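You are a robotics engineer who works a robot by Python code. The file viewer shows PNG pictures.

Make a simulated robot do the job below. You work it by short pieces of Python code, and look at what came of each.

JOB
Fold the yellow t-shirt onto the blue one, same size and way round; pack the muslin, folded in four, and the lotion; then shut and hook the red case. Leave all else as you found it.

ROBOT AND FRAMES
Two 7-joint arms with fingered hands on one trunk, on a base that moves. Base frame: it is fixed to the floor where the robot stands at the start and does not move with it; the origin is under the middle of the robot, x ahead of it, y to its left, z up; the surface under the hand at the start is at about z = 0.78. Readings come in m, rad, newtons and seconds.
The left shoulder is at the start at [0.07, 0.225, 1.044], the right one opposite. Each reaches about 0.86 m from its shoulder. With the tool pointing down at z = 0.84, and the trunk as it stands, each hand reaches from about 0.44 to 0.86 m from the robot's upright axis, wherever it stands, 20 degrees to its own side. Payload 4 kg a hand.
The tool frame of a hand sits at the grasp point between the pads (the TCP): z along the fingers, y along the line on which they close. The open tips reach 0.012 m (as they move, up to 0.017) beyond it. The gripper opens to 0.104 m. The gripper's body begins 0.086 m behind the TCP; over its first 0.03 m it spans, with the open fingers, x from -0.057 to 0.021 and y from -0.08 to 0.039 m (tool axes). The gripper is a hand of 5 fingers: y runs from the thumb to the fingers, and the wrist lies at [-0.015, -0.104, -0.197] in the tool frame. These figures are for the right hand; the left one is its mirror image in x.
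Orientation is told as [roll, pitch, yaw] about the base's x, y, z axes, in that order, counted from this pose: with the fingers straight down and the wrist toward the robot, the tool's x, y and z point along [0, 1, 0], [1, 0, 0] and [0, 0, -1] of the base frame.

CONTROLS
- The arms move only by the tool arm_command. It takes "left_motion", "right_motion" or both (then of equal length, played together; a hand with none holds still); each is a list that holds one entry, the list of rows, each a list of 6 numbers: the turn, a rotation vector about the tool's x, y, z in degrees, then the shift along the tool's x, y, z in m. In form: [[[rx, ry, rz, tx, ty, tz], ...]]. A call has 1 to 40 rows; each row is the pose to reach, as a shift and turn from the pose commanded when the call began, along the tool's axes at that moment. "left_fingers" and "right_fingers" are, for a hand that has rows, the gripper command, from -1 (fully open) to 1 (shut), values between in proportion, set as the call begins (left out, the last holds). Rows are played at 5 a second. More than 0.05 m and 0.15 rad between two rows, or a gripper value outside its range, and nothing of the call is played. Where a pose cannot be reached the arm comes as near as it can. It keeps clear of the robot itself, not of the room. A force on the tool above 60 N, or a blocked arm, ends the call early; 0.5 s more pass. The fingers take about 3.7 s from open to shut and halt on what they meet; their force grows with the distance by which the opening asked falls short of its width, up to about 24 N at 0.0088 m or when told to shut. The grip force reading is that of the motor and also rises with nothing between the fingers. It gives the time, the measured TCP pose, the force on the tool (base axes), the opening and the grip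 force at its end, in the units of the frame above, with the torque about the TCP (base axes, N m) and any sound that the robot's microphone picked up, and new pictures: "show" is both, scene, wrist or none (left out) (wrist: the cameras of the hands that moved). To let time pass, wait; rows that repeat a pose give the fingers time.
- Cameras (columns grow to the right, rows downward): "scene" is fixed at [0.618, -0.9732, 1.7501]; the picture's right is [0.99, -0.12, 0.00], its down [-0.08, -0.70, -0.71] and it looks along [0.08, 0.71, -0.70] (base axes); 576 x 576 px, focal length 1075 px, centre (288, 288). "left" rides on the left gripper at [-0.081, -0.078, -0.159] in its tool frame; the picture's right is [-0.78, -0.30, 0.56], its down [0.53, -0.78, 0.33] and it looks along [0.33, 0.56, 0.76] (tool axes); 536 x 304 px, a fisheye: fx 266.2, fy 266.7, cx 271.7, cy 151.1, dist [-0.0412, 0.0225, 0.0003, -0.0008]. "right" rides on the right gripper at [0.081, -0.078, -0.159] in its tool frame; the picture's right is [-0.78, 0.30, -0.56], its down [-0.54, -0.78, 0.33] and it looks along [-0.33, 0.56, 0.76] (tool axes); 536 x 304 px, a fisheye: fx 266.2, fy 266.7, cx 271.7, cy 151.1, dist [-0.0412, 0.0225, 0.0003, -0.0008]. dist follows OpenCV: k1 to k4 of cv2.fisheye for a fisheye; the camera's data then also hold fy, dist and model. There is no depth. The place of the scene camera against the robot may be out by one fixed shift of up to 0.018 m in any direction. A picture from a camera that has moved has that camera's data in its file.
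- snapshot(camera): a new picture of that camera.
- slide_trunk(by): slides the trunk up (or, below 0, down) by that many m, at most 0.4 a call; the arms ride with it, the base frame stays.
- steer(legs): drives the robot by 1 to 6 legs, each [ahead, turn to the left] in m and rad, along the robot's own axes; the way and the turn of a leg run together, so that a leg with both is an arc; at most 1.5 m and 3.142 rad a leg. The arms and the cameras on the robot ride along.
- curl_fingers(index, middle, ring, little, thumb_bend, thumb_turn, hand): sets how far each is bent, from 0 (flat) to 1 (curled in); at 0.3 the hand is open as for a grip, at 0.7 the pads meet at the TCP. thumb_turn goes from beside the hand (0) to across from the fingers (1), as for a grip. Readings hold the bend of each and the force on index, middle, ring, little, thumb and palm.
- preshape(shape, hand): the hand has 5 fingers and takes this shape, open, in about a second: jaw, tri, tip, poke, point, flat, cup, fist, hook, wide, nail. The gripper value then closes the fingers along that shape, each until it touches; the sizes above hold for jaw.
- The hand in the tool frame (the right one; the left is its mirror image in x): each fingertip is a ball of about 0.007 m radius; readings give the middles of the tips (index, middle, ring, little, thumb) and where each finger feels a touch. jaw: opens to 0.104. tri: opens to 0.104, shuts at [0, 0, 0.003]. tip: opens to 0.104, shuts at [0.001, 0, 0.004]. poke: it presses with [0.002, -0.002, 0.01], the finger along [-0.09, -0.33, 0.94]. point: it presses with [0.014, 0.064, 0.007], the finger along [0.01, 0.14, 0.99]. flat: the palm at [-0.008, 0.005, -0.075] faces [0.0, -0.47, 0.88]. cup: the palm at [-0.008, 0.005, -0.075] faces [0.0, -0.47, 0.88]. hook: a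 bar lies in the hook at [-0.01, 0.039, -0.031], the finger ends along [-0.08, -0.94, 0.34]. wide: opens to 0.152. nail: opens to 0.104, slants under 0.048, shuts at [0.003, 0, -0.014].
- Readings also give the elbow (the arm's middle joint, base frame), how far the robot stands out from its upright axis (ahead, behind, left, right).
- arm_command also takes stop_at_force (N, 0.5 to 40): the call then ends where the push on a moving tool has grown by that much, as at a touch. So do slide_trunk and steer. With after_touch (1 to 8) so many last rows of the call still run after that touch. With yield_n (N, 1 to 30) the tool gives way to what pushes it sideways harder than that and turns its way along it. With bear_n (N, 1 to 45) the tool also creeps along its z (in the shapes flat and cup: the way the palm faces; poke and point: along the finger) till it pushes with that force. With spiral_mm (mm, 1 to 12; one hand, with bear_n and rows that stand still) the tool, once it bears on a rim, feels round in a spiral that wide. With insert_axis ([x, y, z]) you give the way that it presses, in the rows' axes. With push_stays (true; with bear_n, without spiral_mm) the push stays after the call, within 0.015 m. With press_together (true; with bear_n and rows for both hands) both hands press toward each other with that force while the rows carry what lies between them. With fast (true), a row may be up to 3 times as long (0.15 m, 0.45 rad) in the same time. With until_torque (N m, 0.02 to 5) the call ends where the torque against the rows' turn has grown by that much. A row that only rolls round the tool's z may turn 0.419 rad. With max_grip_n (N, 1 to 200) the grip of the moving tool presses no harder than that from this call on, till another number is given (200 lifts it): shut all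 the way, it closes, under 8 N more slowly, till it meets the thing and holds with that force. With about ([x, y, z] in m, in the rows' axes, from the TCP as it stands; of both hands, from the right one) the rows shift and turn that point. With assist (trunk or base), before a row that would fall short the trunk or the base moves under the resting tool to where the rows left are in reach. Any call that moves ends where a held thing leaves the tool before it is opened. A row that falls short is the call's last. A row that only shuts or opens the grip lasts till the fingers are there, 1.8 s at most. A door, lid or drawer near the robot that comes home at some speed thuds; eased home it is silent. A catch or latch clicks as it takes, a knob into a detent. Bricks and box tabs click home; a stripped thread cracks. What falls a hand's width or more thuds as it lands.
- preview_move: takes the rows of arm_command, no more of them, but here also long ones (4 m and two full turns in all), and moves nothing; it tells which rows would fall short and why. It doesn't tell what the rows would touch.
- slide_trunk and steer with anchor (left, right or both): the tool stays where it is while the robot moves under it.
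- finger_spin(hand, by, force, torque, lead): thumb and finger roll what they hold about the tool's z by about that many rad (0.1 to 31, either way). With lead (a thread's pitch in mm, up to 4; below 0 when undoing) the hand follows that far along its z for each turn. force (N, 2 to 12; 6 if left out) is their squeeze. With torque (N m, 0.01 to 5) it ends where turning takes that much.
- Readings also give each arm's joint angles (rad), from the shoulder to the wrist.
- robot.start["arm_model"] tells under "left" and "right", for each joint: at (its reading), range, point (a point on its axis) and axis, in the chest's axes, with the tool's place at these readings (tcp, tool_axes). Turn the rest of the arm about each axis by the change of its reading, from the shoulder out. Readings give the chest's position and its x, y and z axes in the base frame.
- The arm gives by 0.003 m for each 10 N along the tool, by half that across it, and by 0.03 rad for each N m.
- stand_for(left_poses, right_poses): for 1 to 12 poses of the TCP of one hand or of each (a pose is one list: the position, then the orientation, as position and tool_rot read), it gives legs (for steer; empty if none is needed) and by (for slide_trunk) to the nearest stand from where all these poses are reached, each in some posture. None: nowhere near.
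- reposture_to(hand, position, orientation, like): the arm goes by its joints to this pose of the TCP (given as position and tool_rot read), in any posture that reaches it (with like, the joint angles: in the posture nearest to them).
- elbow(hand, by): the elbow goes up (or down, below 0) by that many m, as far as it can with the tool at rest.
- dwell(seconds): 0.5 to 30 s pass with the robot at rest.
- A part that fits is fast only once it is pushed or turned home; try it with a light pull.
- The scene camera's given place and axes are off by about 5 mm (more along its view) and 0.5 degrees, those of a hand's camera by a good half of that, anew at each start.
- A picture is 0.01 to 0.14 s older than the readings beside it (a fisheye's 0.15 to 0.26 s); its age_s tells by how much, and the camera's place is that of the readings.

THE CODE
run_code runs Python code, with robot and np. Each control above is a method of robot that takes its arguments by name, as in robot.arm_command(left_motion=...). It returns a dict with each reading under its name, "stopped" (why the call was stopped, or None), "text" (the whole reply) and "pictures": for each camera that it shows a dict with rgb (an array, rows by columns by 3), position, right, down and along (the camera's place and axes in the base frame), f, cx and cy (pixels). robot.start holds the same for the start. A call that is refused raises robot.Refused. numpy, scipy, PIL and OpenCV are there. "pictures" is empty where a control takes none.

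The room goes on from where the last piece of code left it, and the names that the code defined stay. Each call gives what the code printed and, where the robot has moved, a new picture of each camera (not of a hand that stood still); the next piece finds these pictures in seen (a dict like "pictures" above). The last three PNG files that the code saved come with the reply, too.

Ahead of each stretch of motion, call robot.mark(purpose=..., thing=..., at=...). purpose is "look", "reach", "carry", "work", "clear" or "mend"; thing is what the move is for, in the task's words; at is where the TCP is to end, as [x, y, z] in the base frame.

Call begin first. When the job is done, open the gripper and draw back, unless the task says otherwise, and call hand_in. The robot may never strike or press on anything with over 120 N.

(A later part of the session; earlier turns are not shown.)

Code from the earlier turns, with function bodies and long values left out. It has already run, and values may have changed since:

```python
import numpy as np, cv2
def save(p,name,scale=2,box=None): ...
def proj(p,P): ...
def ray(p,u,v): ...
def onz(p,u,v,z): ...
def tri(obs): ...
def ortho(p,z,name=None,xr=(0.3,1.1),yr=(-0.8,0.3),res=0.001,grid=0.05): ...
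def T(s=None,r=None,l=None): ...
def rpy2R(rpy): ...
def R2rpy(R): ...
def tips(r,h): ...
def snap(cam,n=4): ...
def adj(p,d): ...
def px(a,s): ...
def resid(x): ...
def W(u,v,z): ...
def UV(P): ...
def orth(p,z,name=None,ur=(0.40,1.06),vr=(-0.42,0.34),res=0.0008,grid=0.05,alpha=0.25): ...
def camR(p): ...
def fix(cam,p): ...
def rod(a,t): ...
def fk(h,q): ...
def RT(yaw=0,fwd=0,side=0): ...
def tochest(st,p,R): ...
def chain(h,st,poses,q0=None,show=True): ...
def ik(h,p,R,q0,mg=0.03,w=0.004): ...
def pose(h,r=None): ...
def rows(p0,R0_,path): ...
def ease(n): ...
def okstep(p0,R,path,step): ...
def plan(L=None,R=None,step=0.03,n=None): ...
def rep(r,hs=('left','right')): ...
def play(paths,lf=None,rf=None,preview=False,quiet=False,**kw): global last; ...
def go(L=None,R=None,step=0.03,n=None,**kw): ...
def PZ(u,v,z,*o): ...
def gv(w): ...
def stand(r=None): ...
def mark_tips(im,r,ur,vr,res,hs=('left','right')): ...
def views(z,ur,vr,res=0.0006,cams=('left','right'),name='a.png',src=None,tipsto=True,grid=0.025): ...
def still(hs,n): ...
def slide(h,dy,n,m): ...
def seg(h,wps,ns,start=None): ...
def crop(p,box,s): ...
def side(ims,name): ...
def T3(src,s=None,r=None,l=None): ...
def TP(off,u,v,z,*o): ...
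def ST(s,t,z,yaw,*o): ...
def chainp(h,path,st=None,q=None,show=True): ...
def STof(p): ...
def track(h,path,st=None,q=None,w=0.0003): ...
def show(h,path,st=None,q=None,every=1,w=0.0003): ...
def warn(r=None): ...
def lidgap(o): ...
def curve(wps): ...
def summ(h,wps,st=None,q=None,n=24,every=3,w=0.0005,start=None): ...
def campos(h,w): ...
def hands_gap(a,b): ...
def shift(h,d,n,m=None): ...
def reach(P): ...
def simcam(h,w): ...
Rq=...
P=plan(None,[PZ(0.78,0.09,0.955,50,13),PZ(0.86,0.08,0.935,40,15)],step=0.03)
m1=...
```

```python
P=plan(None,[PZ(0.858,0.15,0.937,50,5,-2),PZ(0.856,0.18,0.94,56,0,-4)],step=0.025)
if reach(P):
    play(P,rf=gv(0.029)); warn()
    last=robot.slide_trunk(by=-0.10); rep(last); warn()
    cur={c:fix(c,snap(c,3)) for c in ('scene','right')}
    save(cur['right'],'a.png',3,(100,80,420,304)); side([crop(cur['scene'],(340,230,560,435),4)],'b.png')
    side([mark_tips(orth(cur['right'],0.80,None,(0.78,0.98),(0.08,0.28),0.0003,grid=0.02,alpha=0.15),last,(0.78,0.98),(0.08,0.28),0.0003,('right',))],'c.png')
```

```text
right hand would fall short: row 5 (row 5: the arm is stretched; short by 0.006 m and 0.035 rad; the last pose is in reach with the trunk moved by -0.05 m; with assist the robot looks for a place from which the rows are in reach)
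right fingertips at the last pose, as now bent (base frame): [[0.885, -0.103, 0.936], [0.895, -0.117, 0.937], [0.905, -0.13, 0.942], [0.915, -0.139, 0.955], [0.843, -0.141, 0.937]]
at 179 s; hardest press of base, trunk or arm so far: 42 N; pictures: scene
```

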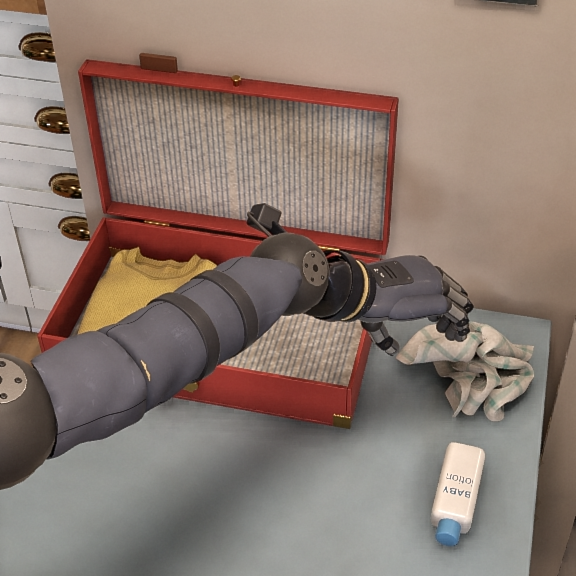

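```python
last=robot.steer(legs=[[0,0.125]]); rep(last); warn(); print(stand())
P=plan(None,[PZ(0.856,0.18,0.94,56,0,-4)],step=0.02)
if reach(P):
    play(P,rf=gv(0.029)); warn()
    last=robot.slide_trunk(by=-0.10); rep(last); warn()
    cur={c:fix(c,snap(c,3)) for c in ('scene','right')}
    save(cur['right'],'a.png',3,(100,80,420,304)); side([crop(cur['scene'],(340,230,560,435),4)],'b.png')
    side([mark_tips(orth(cur['right'],0.80,None,(0.78,0.98),(0.08,0.28),0.0003,grid=0.02,alpha=0.15),last,(0.78,0.98),(0.08,0.28),0.0003,('right',))],'c.png')
```

```text
t 180.5 stopped: None
  left [0.3026 0.1108 0.8741] side,-fwd,yaw [-0.2 -0.2 35.2] F [1.3, 0.5, -1.1] w 0.0204 ff [0.0, 0.0, 0.0, 0.0, 0.1, 0.1]
  right [0.8287 0.1705 0.9351] side,-fwd,yaw [ -0.1 -15.   47. ] F [0.5, 0.6, -0.4] w 0.04 ff [0.1, 0.1, 0.0, 0.1, 0.0, 0.1]
(np.float64(0.1083), np.float64(-0.1273), np.float64(39.82433971152648), 1.274)
t 182.1 stopped: None
  right [0.8556 0.18   0.9404] side,-fwd,yaw [-4.  -0.1 56. ] F [-0.5, 0.6, 0.1] w 0.0276 ff [0.1, 0.1, 0.0, 0.0, 0.0, 0.0]
t 183.9 stopped: None
  left [0.3022 0.1111 0.7748] side,-fwd,yaw [-0.2 -0.2 35.2] F [-1.5, -0.1, 0.2] w 0.0204 ff [0.1, 0.0, 0.0, 0.1, 0.0, 0.0]
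  right [0.8554 0.1804 0.8409] side,-fwd,yaw [-4.  -0.1 56. ] F [0.2, 1.4, -0.7] w 0.0276 ff [0.1, 0.0, 0.0, 0.0, 0.0, 0.1]
at 184 s; hardest press of base, trunk or arm so far: 42 N; pictures: scene, right, left, a.png, b.png, c.png
```

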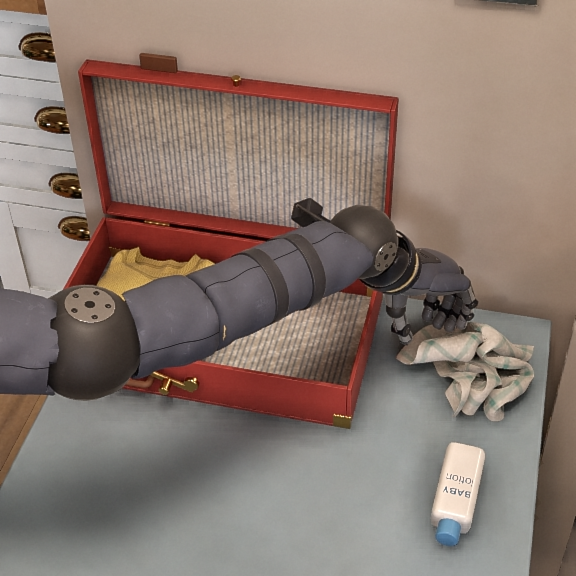

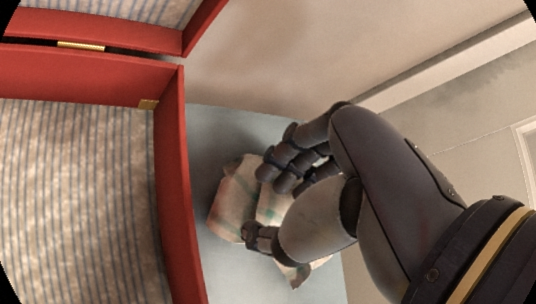

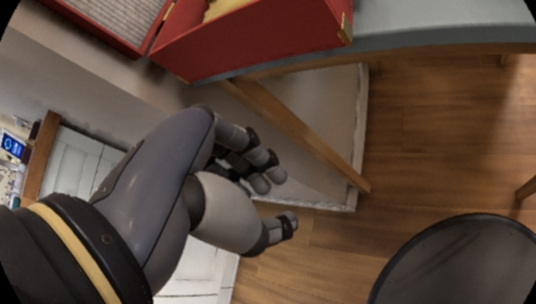

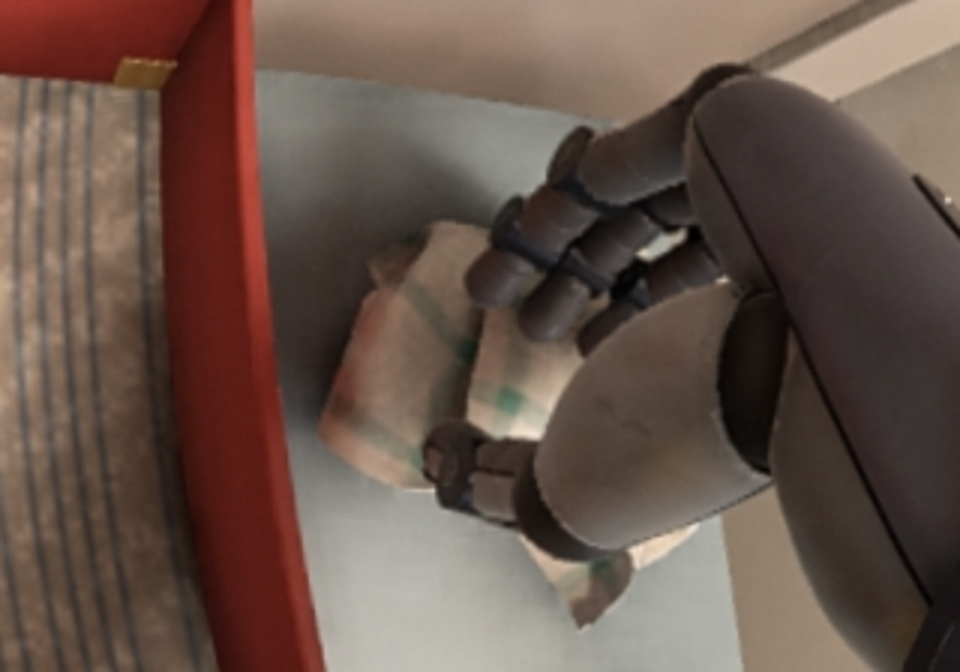

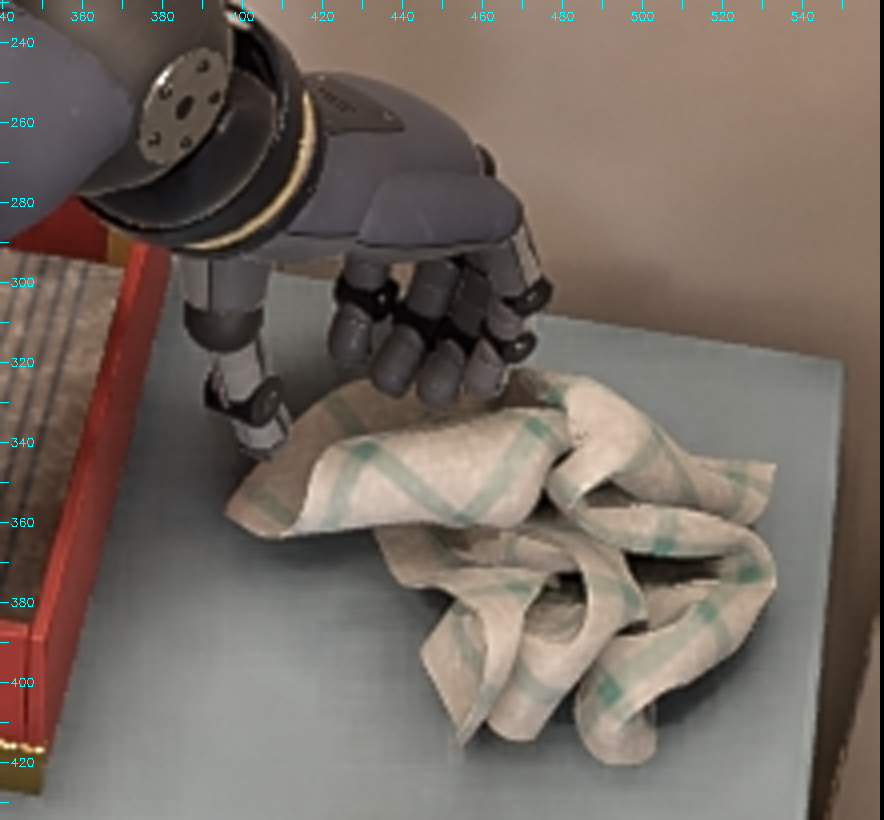

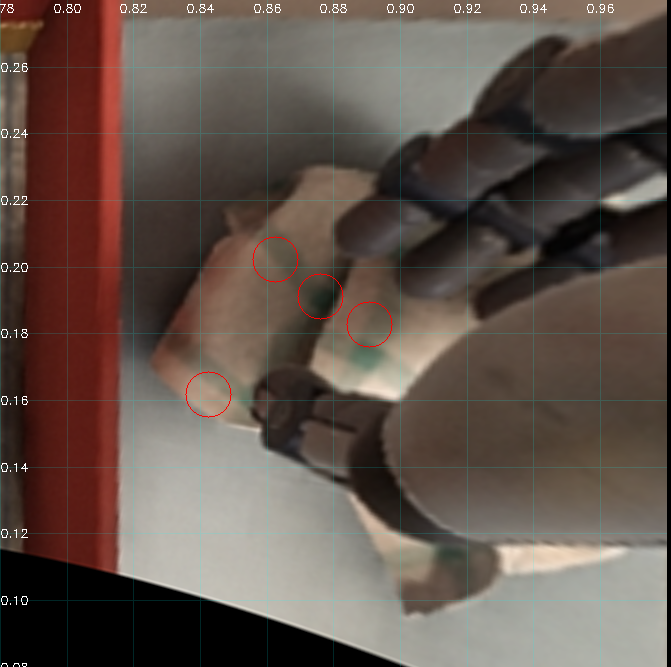

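```python
print(stand()); rep(last)
S=snap('scene',4); Rr=snap('right',4)
save(S,'s.png',2); save(Rr,'r.png',2)
```

```text
(np.float64(0.1083), np.float64(-0.1273), np.float64(39.82433971152648), 1.174)
t 183.9 stopped: None
  left [0.3022 0.1111 0.7748] side,-fwd,yaw [-0.2 -0.2 35.2] F [-1.5, -0.1, 0.2] w 0.0204 ff [0.1, 0.0, 0.0, 0.1, 0.0, 0.0]
  right [0.8554 0.1804 0.8409] side,-fwd,yaw [-4.  -0.1 56. ] F [0.2, 1.4, -0.7] w 0.0276 ff [0.1, 0.0, 0.0, 0.0, 0.0, 0.1]
at 184 s; hardest press of base, trunk or arm so far: 42 N; pictures: s.png, r.png
```

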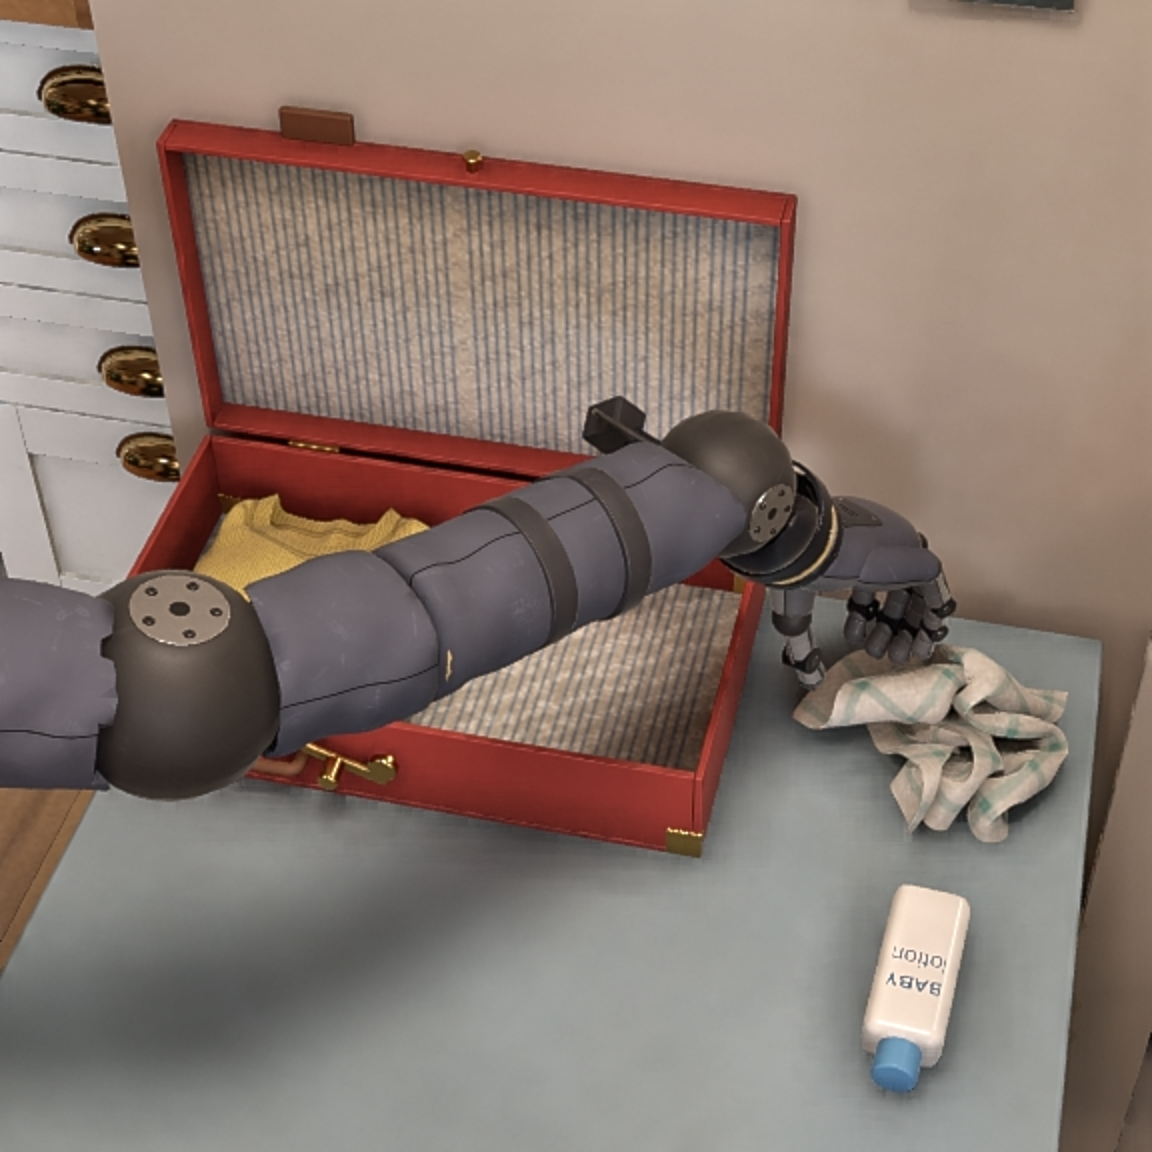

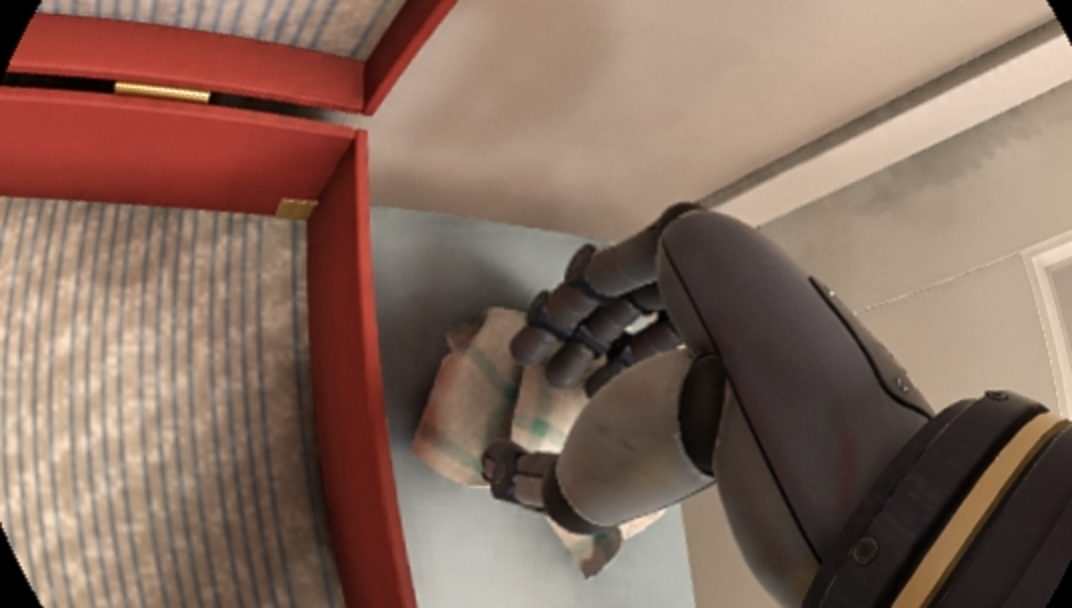

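```python
print(tips(last,'right'))
print(last['text'][:2500] if 'text' in last else last.keys())
save(Rr,'r.png',6,(190,135,330,300))
save(S,'s.png',6,(385,300,545,430))
```

```text
[[ 0.87973159 -0.10514046  0.83630666]
 [ 0.88880322 -0.12002118  0.83732135]
 [ 0.89960653 -0.13287719  0.84290899]
 [ 0.91101968 -0.14336618  0.85641088]
 [ 0.84711003 -0.13612699  0.83773442]]
clock: 183.9
left_position: [0.322, 0.001, 0.7748]
left_tool_rot: [-0.004, -0.003, 0.265]
left_contact_force: [-1.5, -0.1, 0.2]
left_moment: [0.17, -0.18, -0.04]
left_grip_width: 0.0204
left_grip_force: 0.1
left_shape: jaw
left_bend: [0.61, 0.62, 0.61, 0.61, 0.62, 1.0]
left_finger forces: [0.1, 0.0, 0.0, 0.1, 0.0, 0.0]
left_fingertips: [[-0.0055, 0.0176, 0.0046], [0.0118, 0.0172, 0.003], [0.0279, 0.0188, 0.0003], [0.0417, 0.0199, -0.0108], [0.0001, -0.0194, 0.0033]]
left_joint angles: [0.089, 0.49, -1.114, 2.37, -0.284, -1.649, 1.054]
left_elbow: [0.034, 0.221, 0.876]
right_position: [0.8655, -0.123, 0.8409]
right_tool_rot: [-0.07, -0.002, 0.628]
right_contact_force: [0.2, 1.4, -0.7]
right_moment: [-0.11, -0.07, 0.03]
right_grip_width: 0.0276
right_grip_force: 0.0
right_shape: jaw
right_bend: [0.59, 0.59, 0.59, 0.58, 0.6, 1.0]
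right_finger forces: [0.1, 0.0, 0.0, 0.0, 0.0, 0.1]
right_fingertips: [[0.0064, 0.022, 0.0042], [-0.011, 0.0206, 0.0044], [-0.0281, 0.0218, 0.0], [-0.0442, 0.0249, -0.0124], [0.0004, -0.0226, 0.0031]]
right_joint angles: [1.328, 0.389, -1.503, 0.653, 1.382, -0.73, -0.003]
right_elbow: [0.521, -0.344, 1.1]
trunk travel left (down, up): [-0.669, 0.271]
robot x, y, heading: [0.0582, -0.1566, 0.346]
stands out: [0.84, 0.27, 0.44, 0.39]
chest position: [0.0571, -0.1577, 1.174]
chest axes: [[0.9413, 0.3375, 0.0002], [-0.3375, 0.9413, 0.0001], [-0.0002, -0.0002, 1.0]]
hardest press of base, trunk or arm so far: 42 N
at 184 s; hardest press of base, trunk or arm so far: 42 N; pictures: r.png, s.png
```

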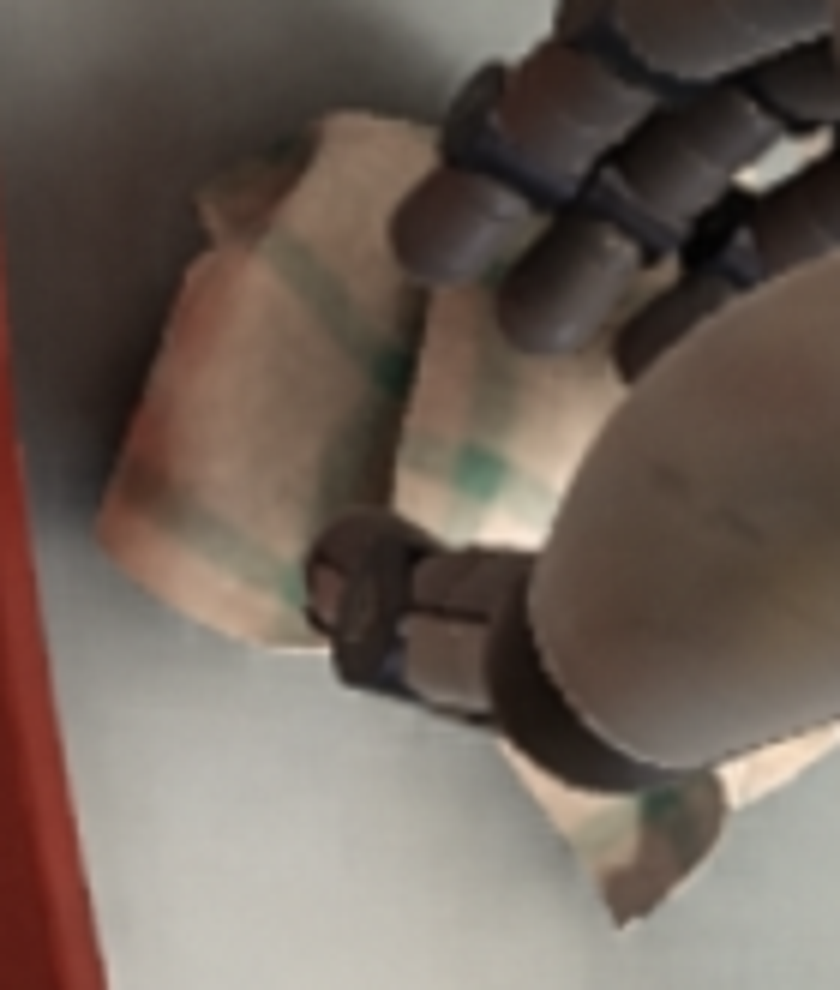

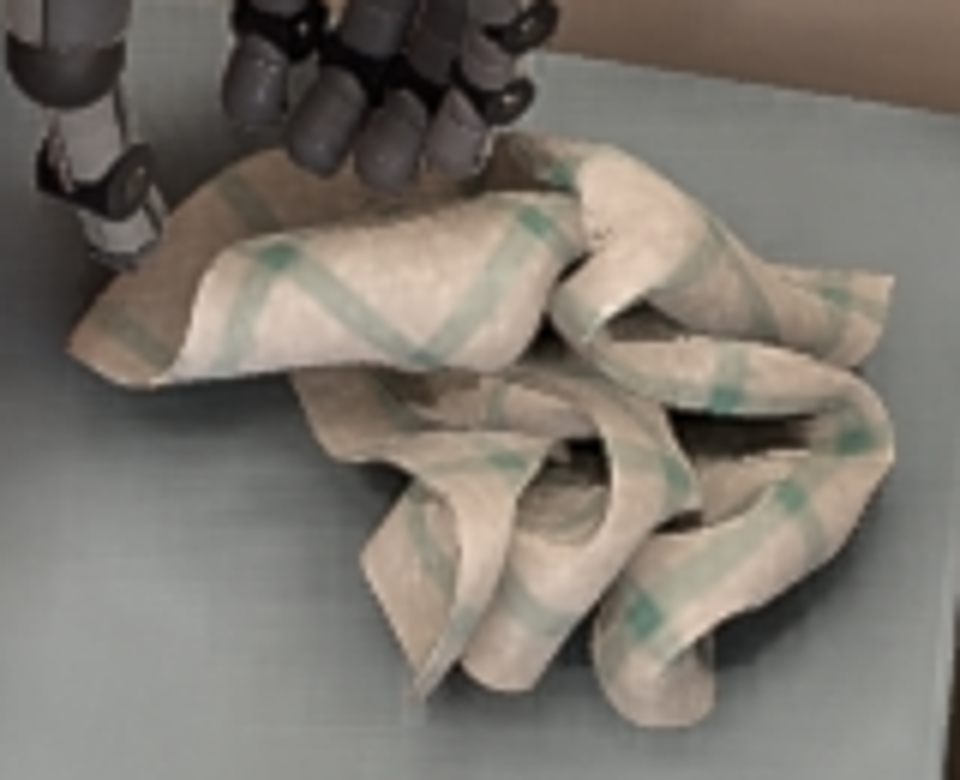

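```python
src={'scene':S,'right':Rr}
views(0.792,(0.79,0.93),(0.10,0.26),res=0.00025,cams=('scene','right'),name='a.png',src=src)
print(UV(tips(last,'right')).round(4))
```

```text
[[0.8626 0.2021 0.8363]
 [0.8763 0.1912 0.8373]
 [0.8908 0.1828 0.8429]
 [0.9051 0.1769 0.8564]
 [0.8426 0.1618 0.8377]]
at 184 s; hardest press of base, trunk or arm so far: 42 N; pictures: a.png
```

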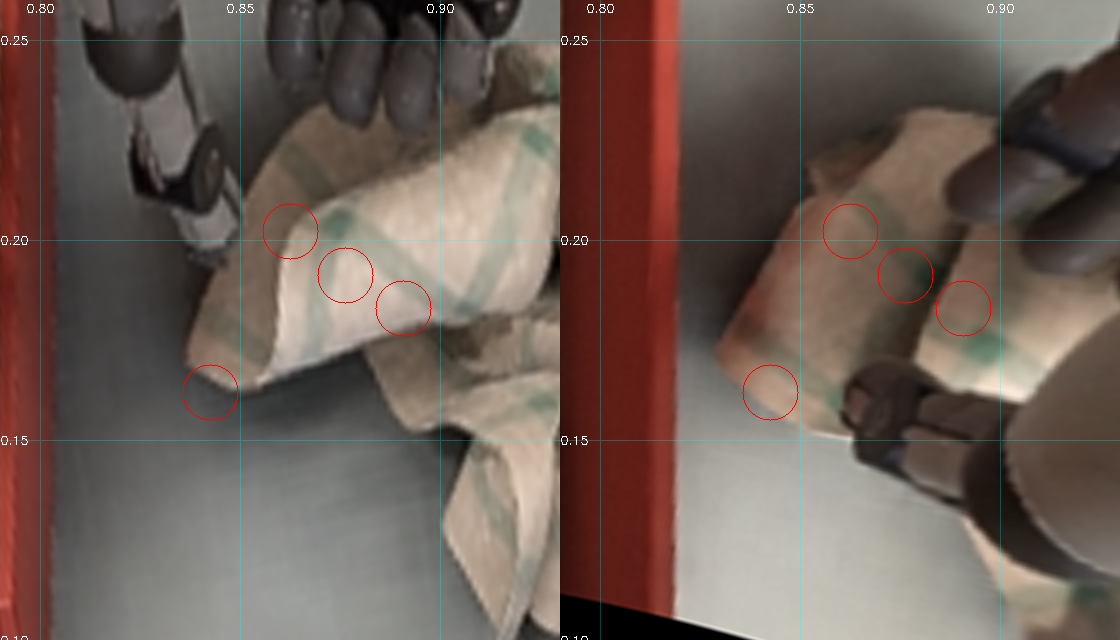

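```python
robot.mark(purpose='reach',thing='muslin',at=W(0.854,0.178,0.793).tolist())
P={'right':seg('right',[PZ(0.854,0.178,0.815,56,0,-4),PZ(0.854,0.178,0.797,56,0,-4)],[2,3])}
if reach(P):
    play(P,rf=gv(0.023),stop_at_force=9)
    if not last['stopped']:
        play(still(['right'],4),bear_n=6,show='both')
        save(last['pictures']['right'],'r.png',4,(170,110,370,304)); save(last['pictures']['scene'],'s.png',5,(365,280,545,430))
```

```text
t 186.1 stopped: None
  right [0.8545 0.1777 0.7962] side,-fwd,yaw [-4.  -0.1 56. ] F [-0.2, 1.6, 1.6] w 0.0224 ff [0.0, 0.0, 0.1, 0.1, 0.0, 0.1]
t 187.3 stopped: None
  right [0.8551 0.178  0.7912] side,-fwd,yaw [-4.  -0.1 55.9] F [0.1, 1.9, 1.5] w 0.0224 ff [0.0, 0.1, 0.1, 0.0, 0.0, 0.1]
at 187 s; hardest press of base, trunk or arm so far: 42 N; pictures: scene, right, r.png, s.png
```

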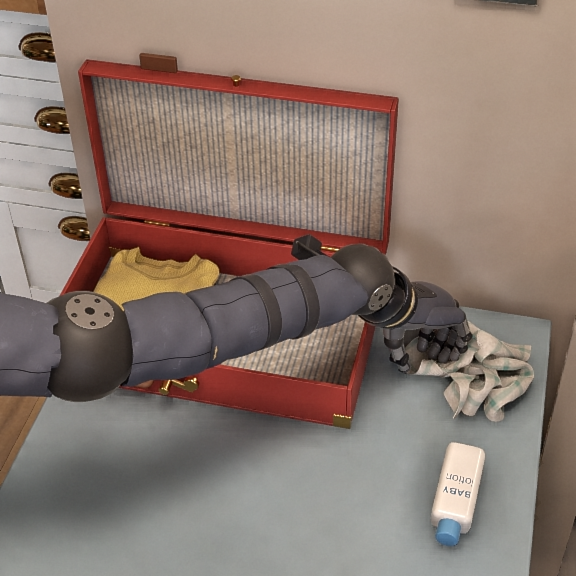

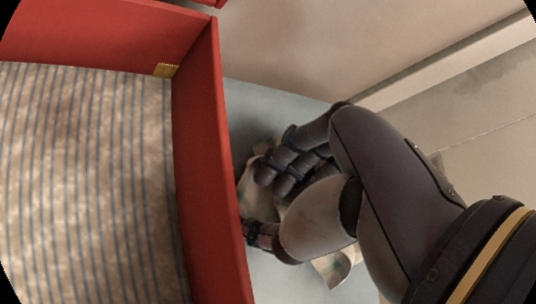

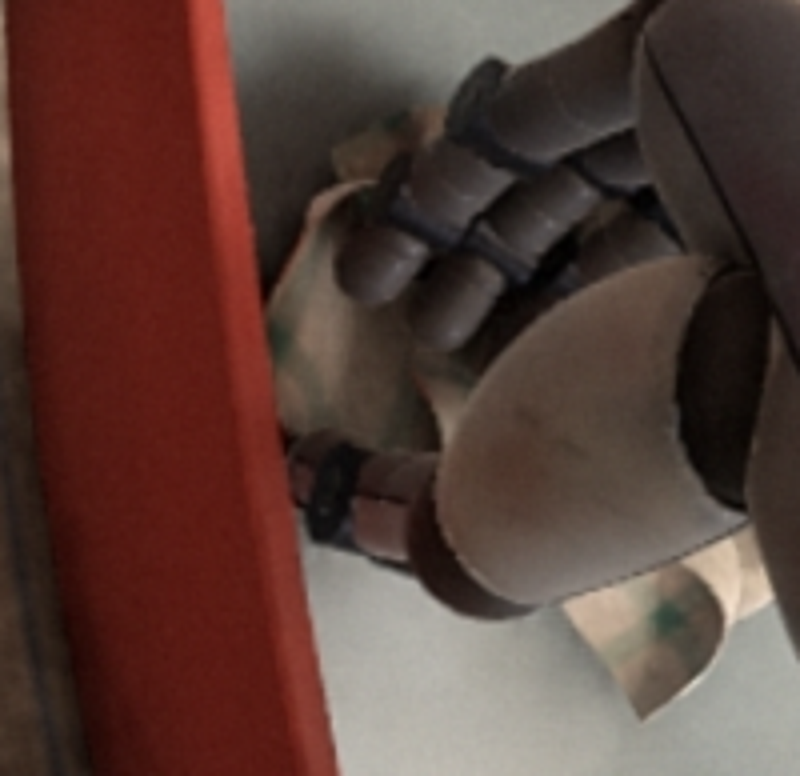

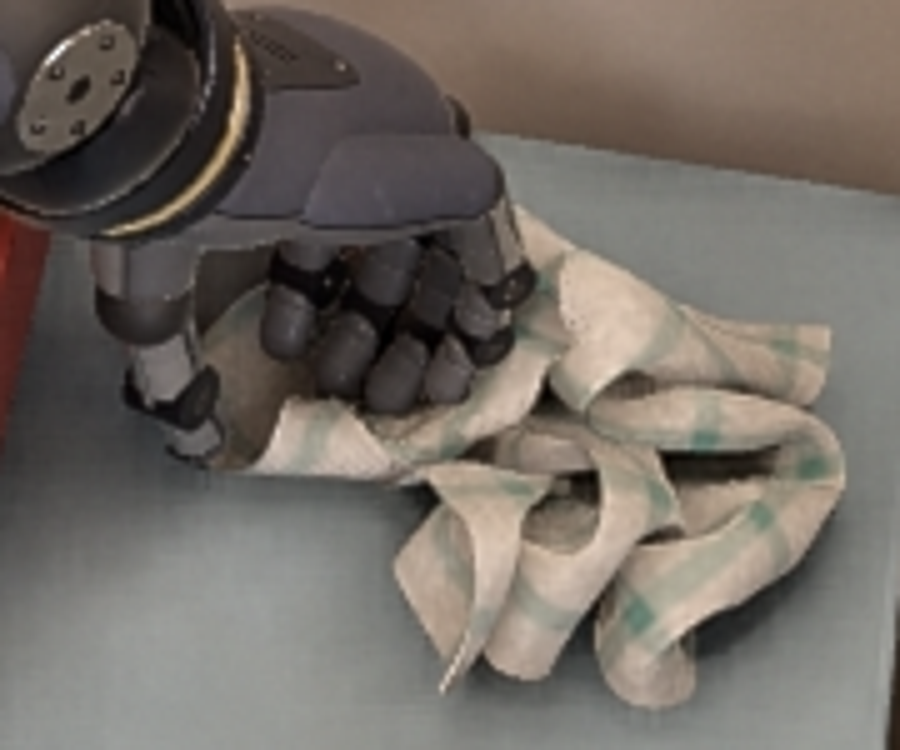

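```python
play(still(['right'],3),bear_n=6)
play(still(['right'],8),rf=1,bear_n=6,show='both')
save(last['pictures']['right'],'r.png',4,(170,110,370,304)); save(last['pictures']['scene'],'s.png',5,(365,280,545,430))
```

```text
t 188.1 stopped: None
  right [0.8548 0.1779 0.791 ] side,-fwd,yaw [-4.  -0.2 56. ] F [-0.1, 1.7, 5.5] w 0.0222 ff [0.0, 0.0, 0.0, 0.1, 3.1, 0.1]
t 191.2 stopped: None
  right [0.8547 0.1784 0.7908] side,-fwd,yaw [-4.  -0.4 56. ] F [-1.0, 1.1, 6.3] w 0.0 ff [0.0, 0.0, 0.0, 0.0, 0.1, 0.0]
at 191 s; hardest press of base, trunk or arm so far: 42 N; pictures: scene, right, r.png, s.png
```

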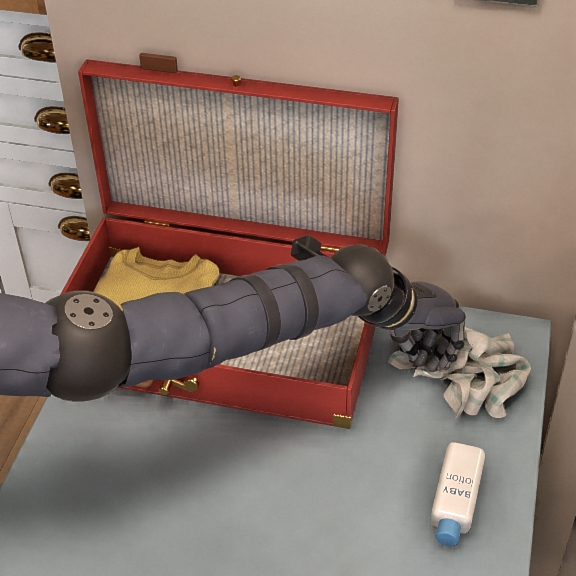

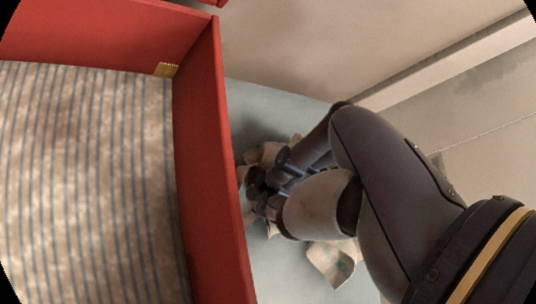

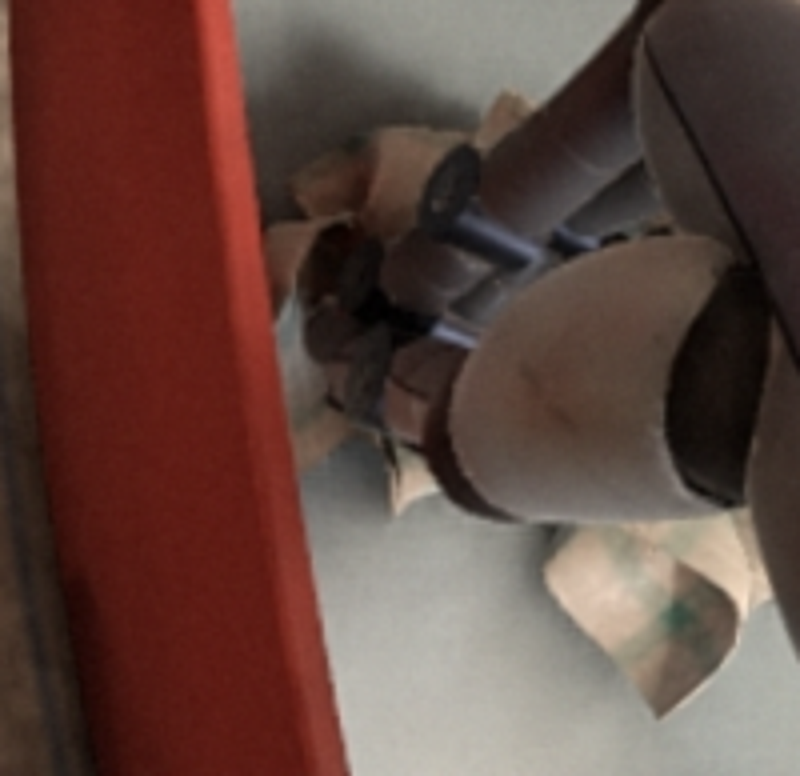

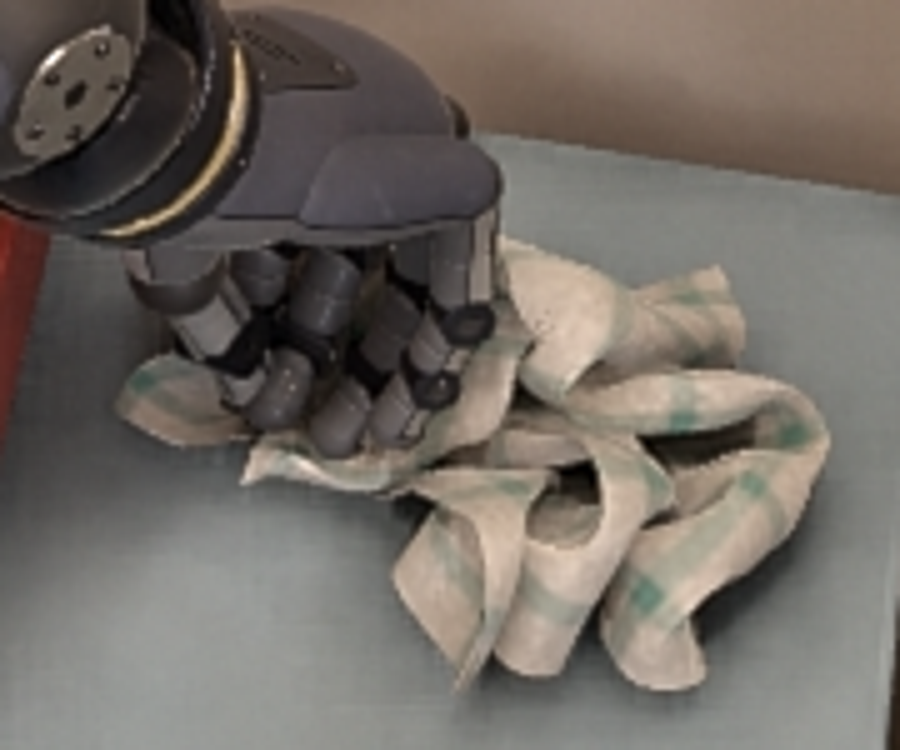

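```python
robot.mark(purpose='work',thing='muslin',at=W(0.85,0.14,0.93).tolist())
P=plan(R=[PZ(0.856,0.176,0.83,56,0,-4),PZ(0.855,0.165,0.88,55,0,-3),PZ(0.85,0.14,0.93,52,0,0)],step=0.02)
print(len(P['right'])); show('right',P['right'],every=3)
if reach(P):
    play(P,show='both')
    save(last['pictures']['right'],'r.png',2); save(last['pictures']['scene'],'s.png',3,(330,180,576,460))
```

```text
8
right err 0.000 mg 0.66 [ 1.31  0.42 -1.47  0.69  1.35 -0.74  0.01] el [ 0.61 -0.15  1.1 ] wr [0.8  0.09 1.04] lidgap 0.135
right err 0.000 mg 0.88 [ 1.4   0.56 -1.45  0.92  1.32 -0.86  0.15] el [ 0.63 -0.19  1.13] wr [0.8  0.06 1.1 ] lidgap 0.157
t 193.3 stopped: None
  right [0.8504 0.1397 0.9267] side,-fwd,yaw [ 0.   0.4 52.2] F [0.9, 1.9, -0.6] w 0.0 ff [0.0, 0.0, 0.1, 0.1, 0.0, 0.0]
at 193 s; hardest press of base, trunk or arm so far: 42 N; pictures: scene, right, r.png, s.png
```

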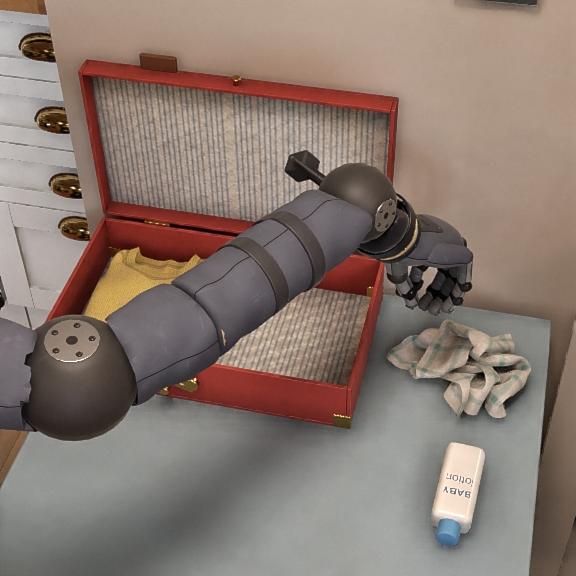

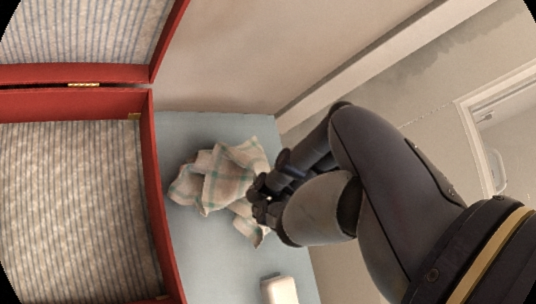

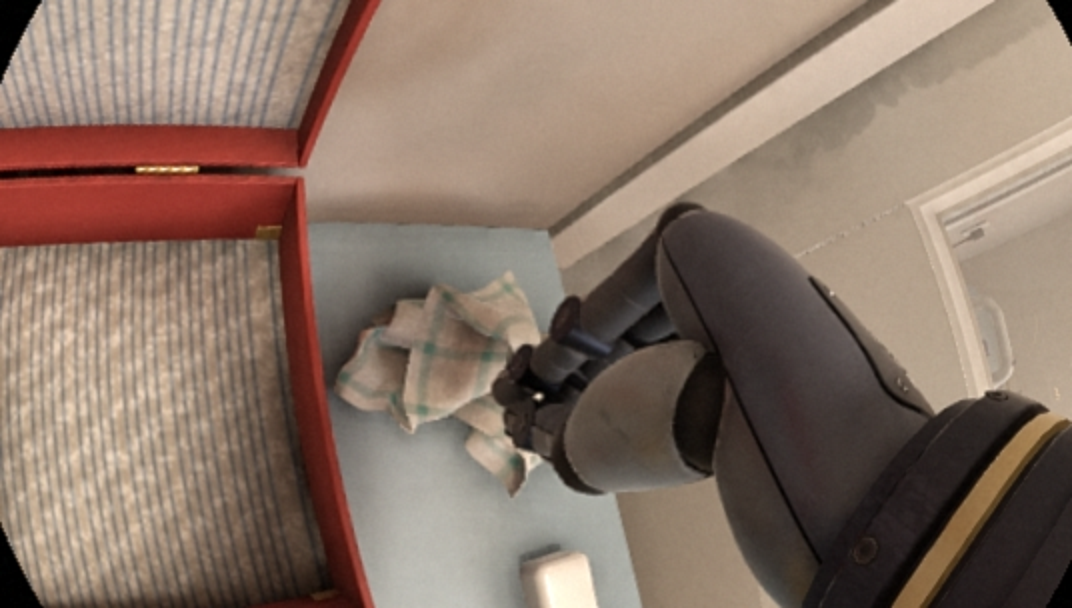

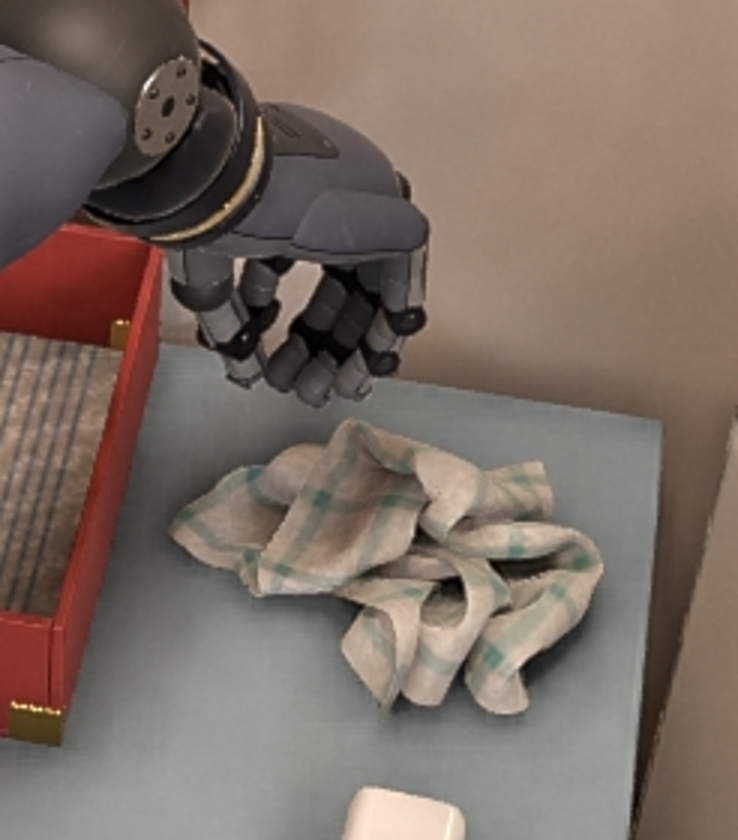

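```python
S=snap('scene',6); Rr=snap('right',6); src={'scene':S,'right':Rr}
save(S,'s.png',7,(380,305,540,430)); save(Rr,'r.png',8,(160,125,290,255))
views(0.79,(0.80,1.02),(0.07,0.28),res=0.0004,cams=('scene','right'),name='a.png',src=src,tipsto=False)
```

```text
at 193 s; hardest press of base, trunk or arm so far: 42 N; pictures: s.png, r.png, a.png
```

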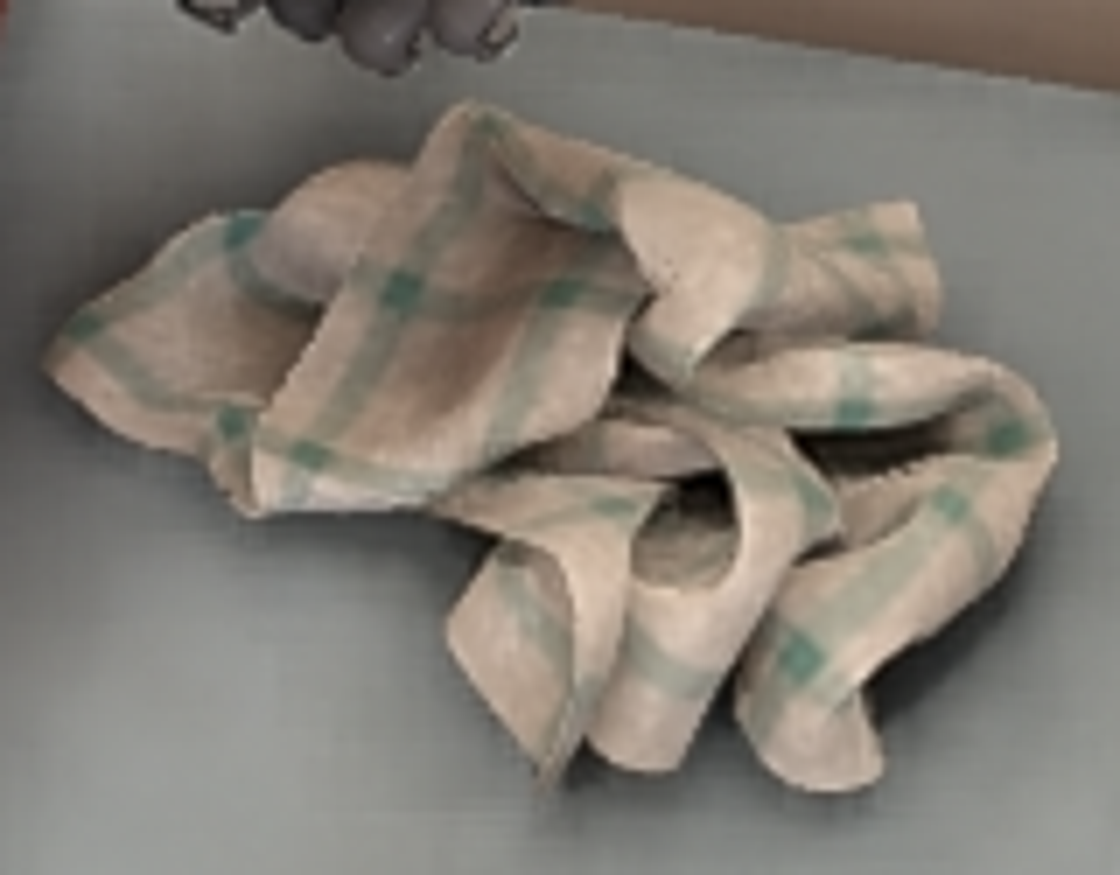

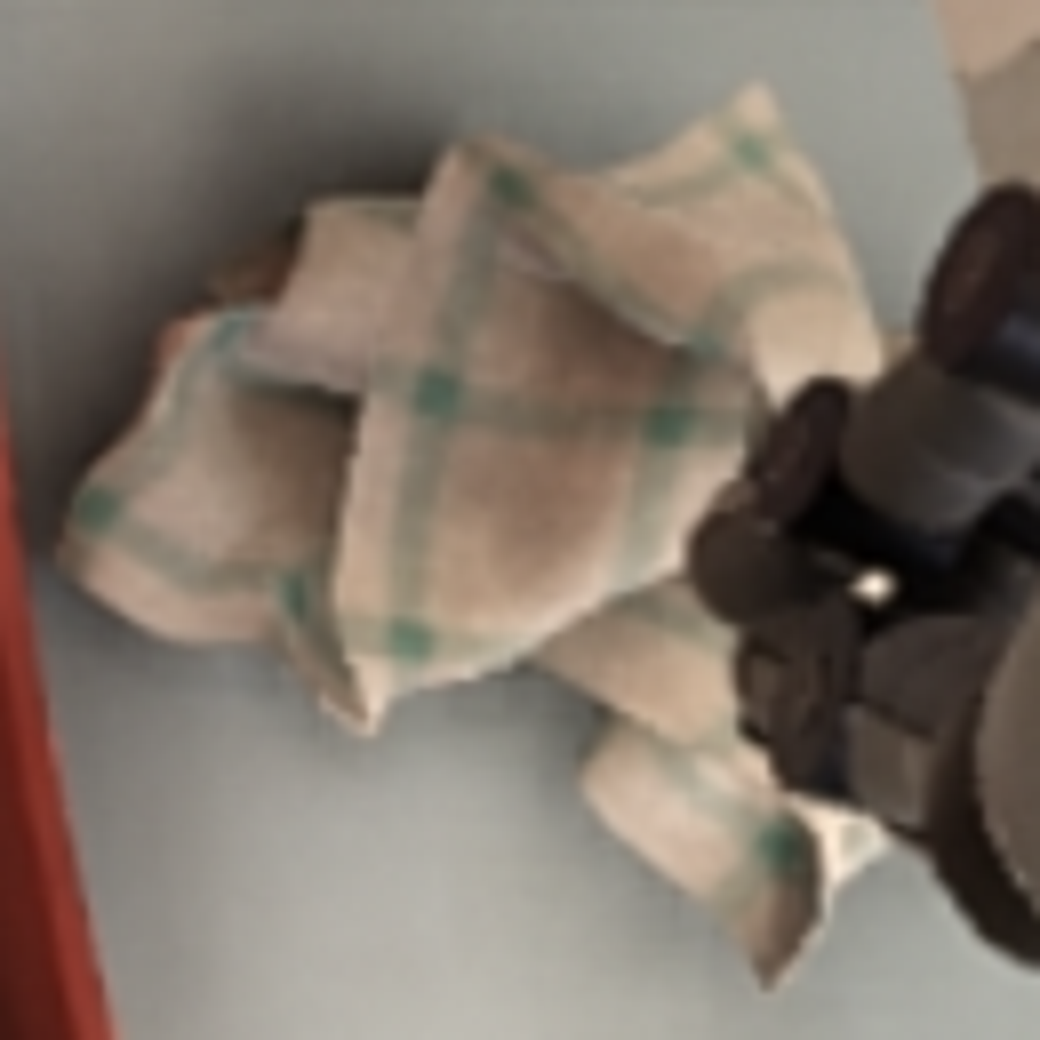

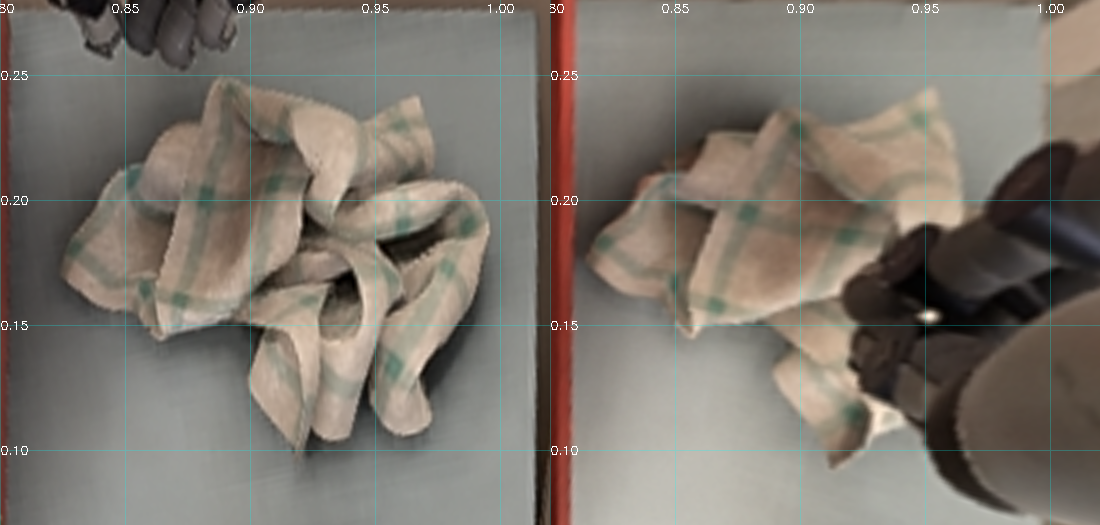

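```python
print(last['right_fingertips'],last['right_bend'],last['right_grip_force'])
sp=lambda x,y:(380+x/7-0.5,305+y/7-0.5); rp=lambda x,y:(160+x/8-0.5,125+y/8-0.5)
pts={'A tip':((42,365),(55,550)),'A x1':((83,325),(95,507)),'A x up':((243,230),(228,335)),'x2':((233,424),(293,595)),'beak':((252,515),(370,735)),'x3':((308,456),(410,638)),'x4':((402,292),(437,392)),'x5':((487,125),(508,187)),'x4b':((560,293),(670,427)),'C tip':((912,203),(760,82)),'C x':((866,241),(750,152)),'B tip':((543,790),(770,988)),'B left':((447,632),(582,785))}
for k,(a,b) in pts.items():
    X,res=T3(src,s=sp(*a),r=rp(*b)); print(k,X.round(4),np.round(res,4))
```

```text
[[0.006, 0.0035, 0.0038], [-0.0122, 0.0037, 0.0038], [-0.0275, 0.0028, -0.0002], [-0.0432, 0.0045, -0.0119], [-0.0024, -0.005, 0.0019]] [0.69, 0.71, 0.71, 0.71, 0.71, 1.0] 3.2
A tip [0.8227 0.1845 0.7569] [0.0049 0.0049]
A x1 [0.829  0.1896 0.7633] [0.0049 0.0049]
A x up [0.8542 0.2143 0.7678] [0.0041 0.0041]
x2 [0.8587 0.1714 0.7645] [0.0046 0.0046]
beak [0.8649 0.147  0.7698] [0.0048 0.0048]
x3 [0.8733 0.1607 0.7723] [0.0038 0.0038]
x4 [0.8847 0.1992 0.7757] [0.0031 0.0031]
x5 [0.8955 0.2275 0.7924] [0.0019 0.0019]
x4b [0.9123 0.184  0.799 ] [0.0025 0.0025]
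C tip [0.9719 0.257  0.7602] [0.0018 0.0018]
C x [0.9641 0.2418 0.7636] [0.0025 0.0025]
B tip [0.9206 0.092  0.7777] [0.0048 0.0048]
B left [0.9012 0.1323 0.7657] [0.0043 0.0043]
at 193 s; hardest press of base, trunk or arm so far: 42 N; pictures: none, as the robot has not moved
```

```python
F={c:fix(c,src[c]) for c in src}
for k,(a,b) in pts.items():
    X,res=T3(F,s=sp(*a),r=rp(*b)); print(k,X.round(4),np.round(res,4))
```

```text
A tip [0.8203 0.1814 0.7758] [0.0028 0.0028]
A x1 [0.8262 0.1862 0.7821] [0.003 0.003]
A x up [0.8506 0.2098 0.7867] [0.0032 0.0032]
x2 [0.8552 0.1696 0.7814] [0.003 0.003]
beak [0.8614 0.1466 0.7853] [0.0031 0.0031]
x3 [0.8695 0.1596 0.7881] [0.0025 0.0025]
x4 [0.8805 0.1963 0.7924] [0.0026 0.0026]
x5 [0.8907 0.2233 0.809 ] [0.0022 0.0022]
x4b [0.9075 0.1825 0.8133] [0.0023 0.0023]
C tip [0.9662 0.2533 0.7747] [0.0025 0.0025]
C x [0.9585 0.2387 0.7781] [0.003 0.003]
B tip [0.9164 0.0943 0.7897] [0.0031 0.0031]
B left [0.8971 0.1328 0.7797] [0.0028 0.0028]
at 193 s; hardest press of base, trunk or arm so far: 42 N; pictures: none, as the robot has not moved
```

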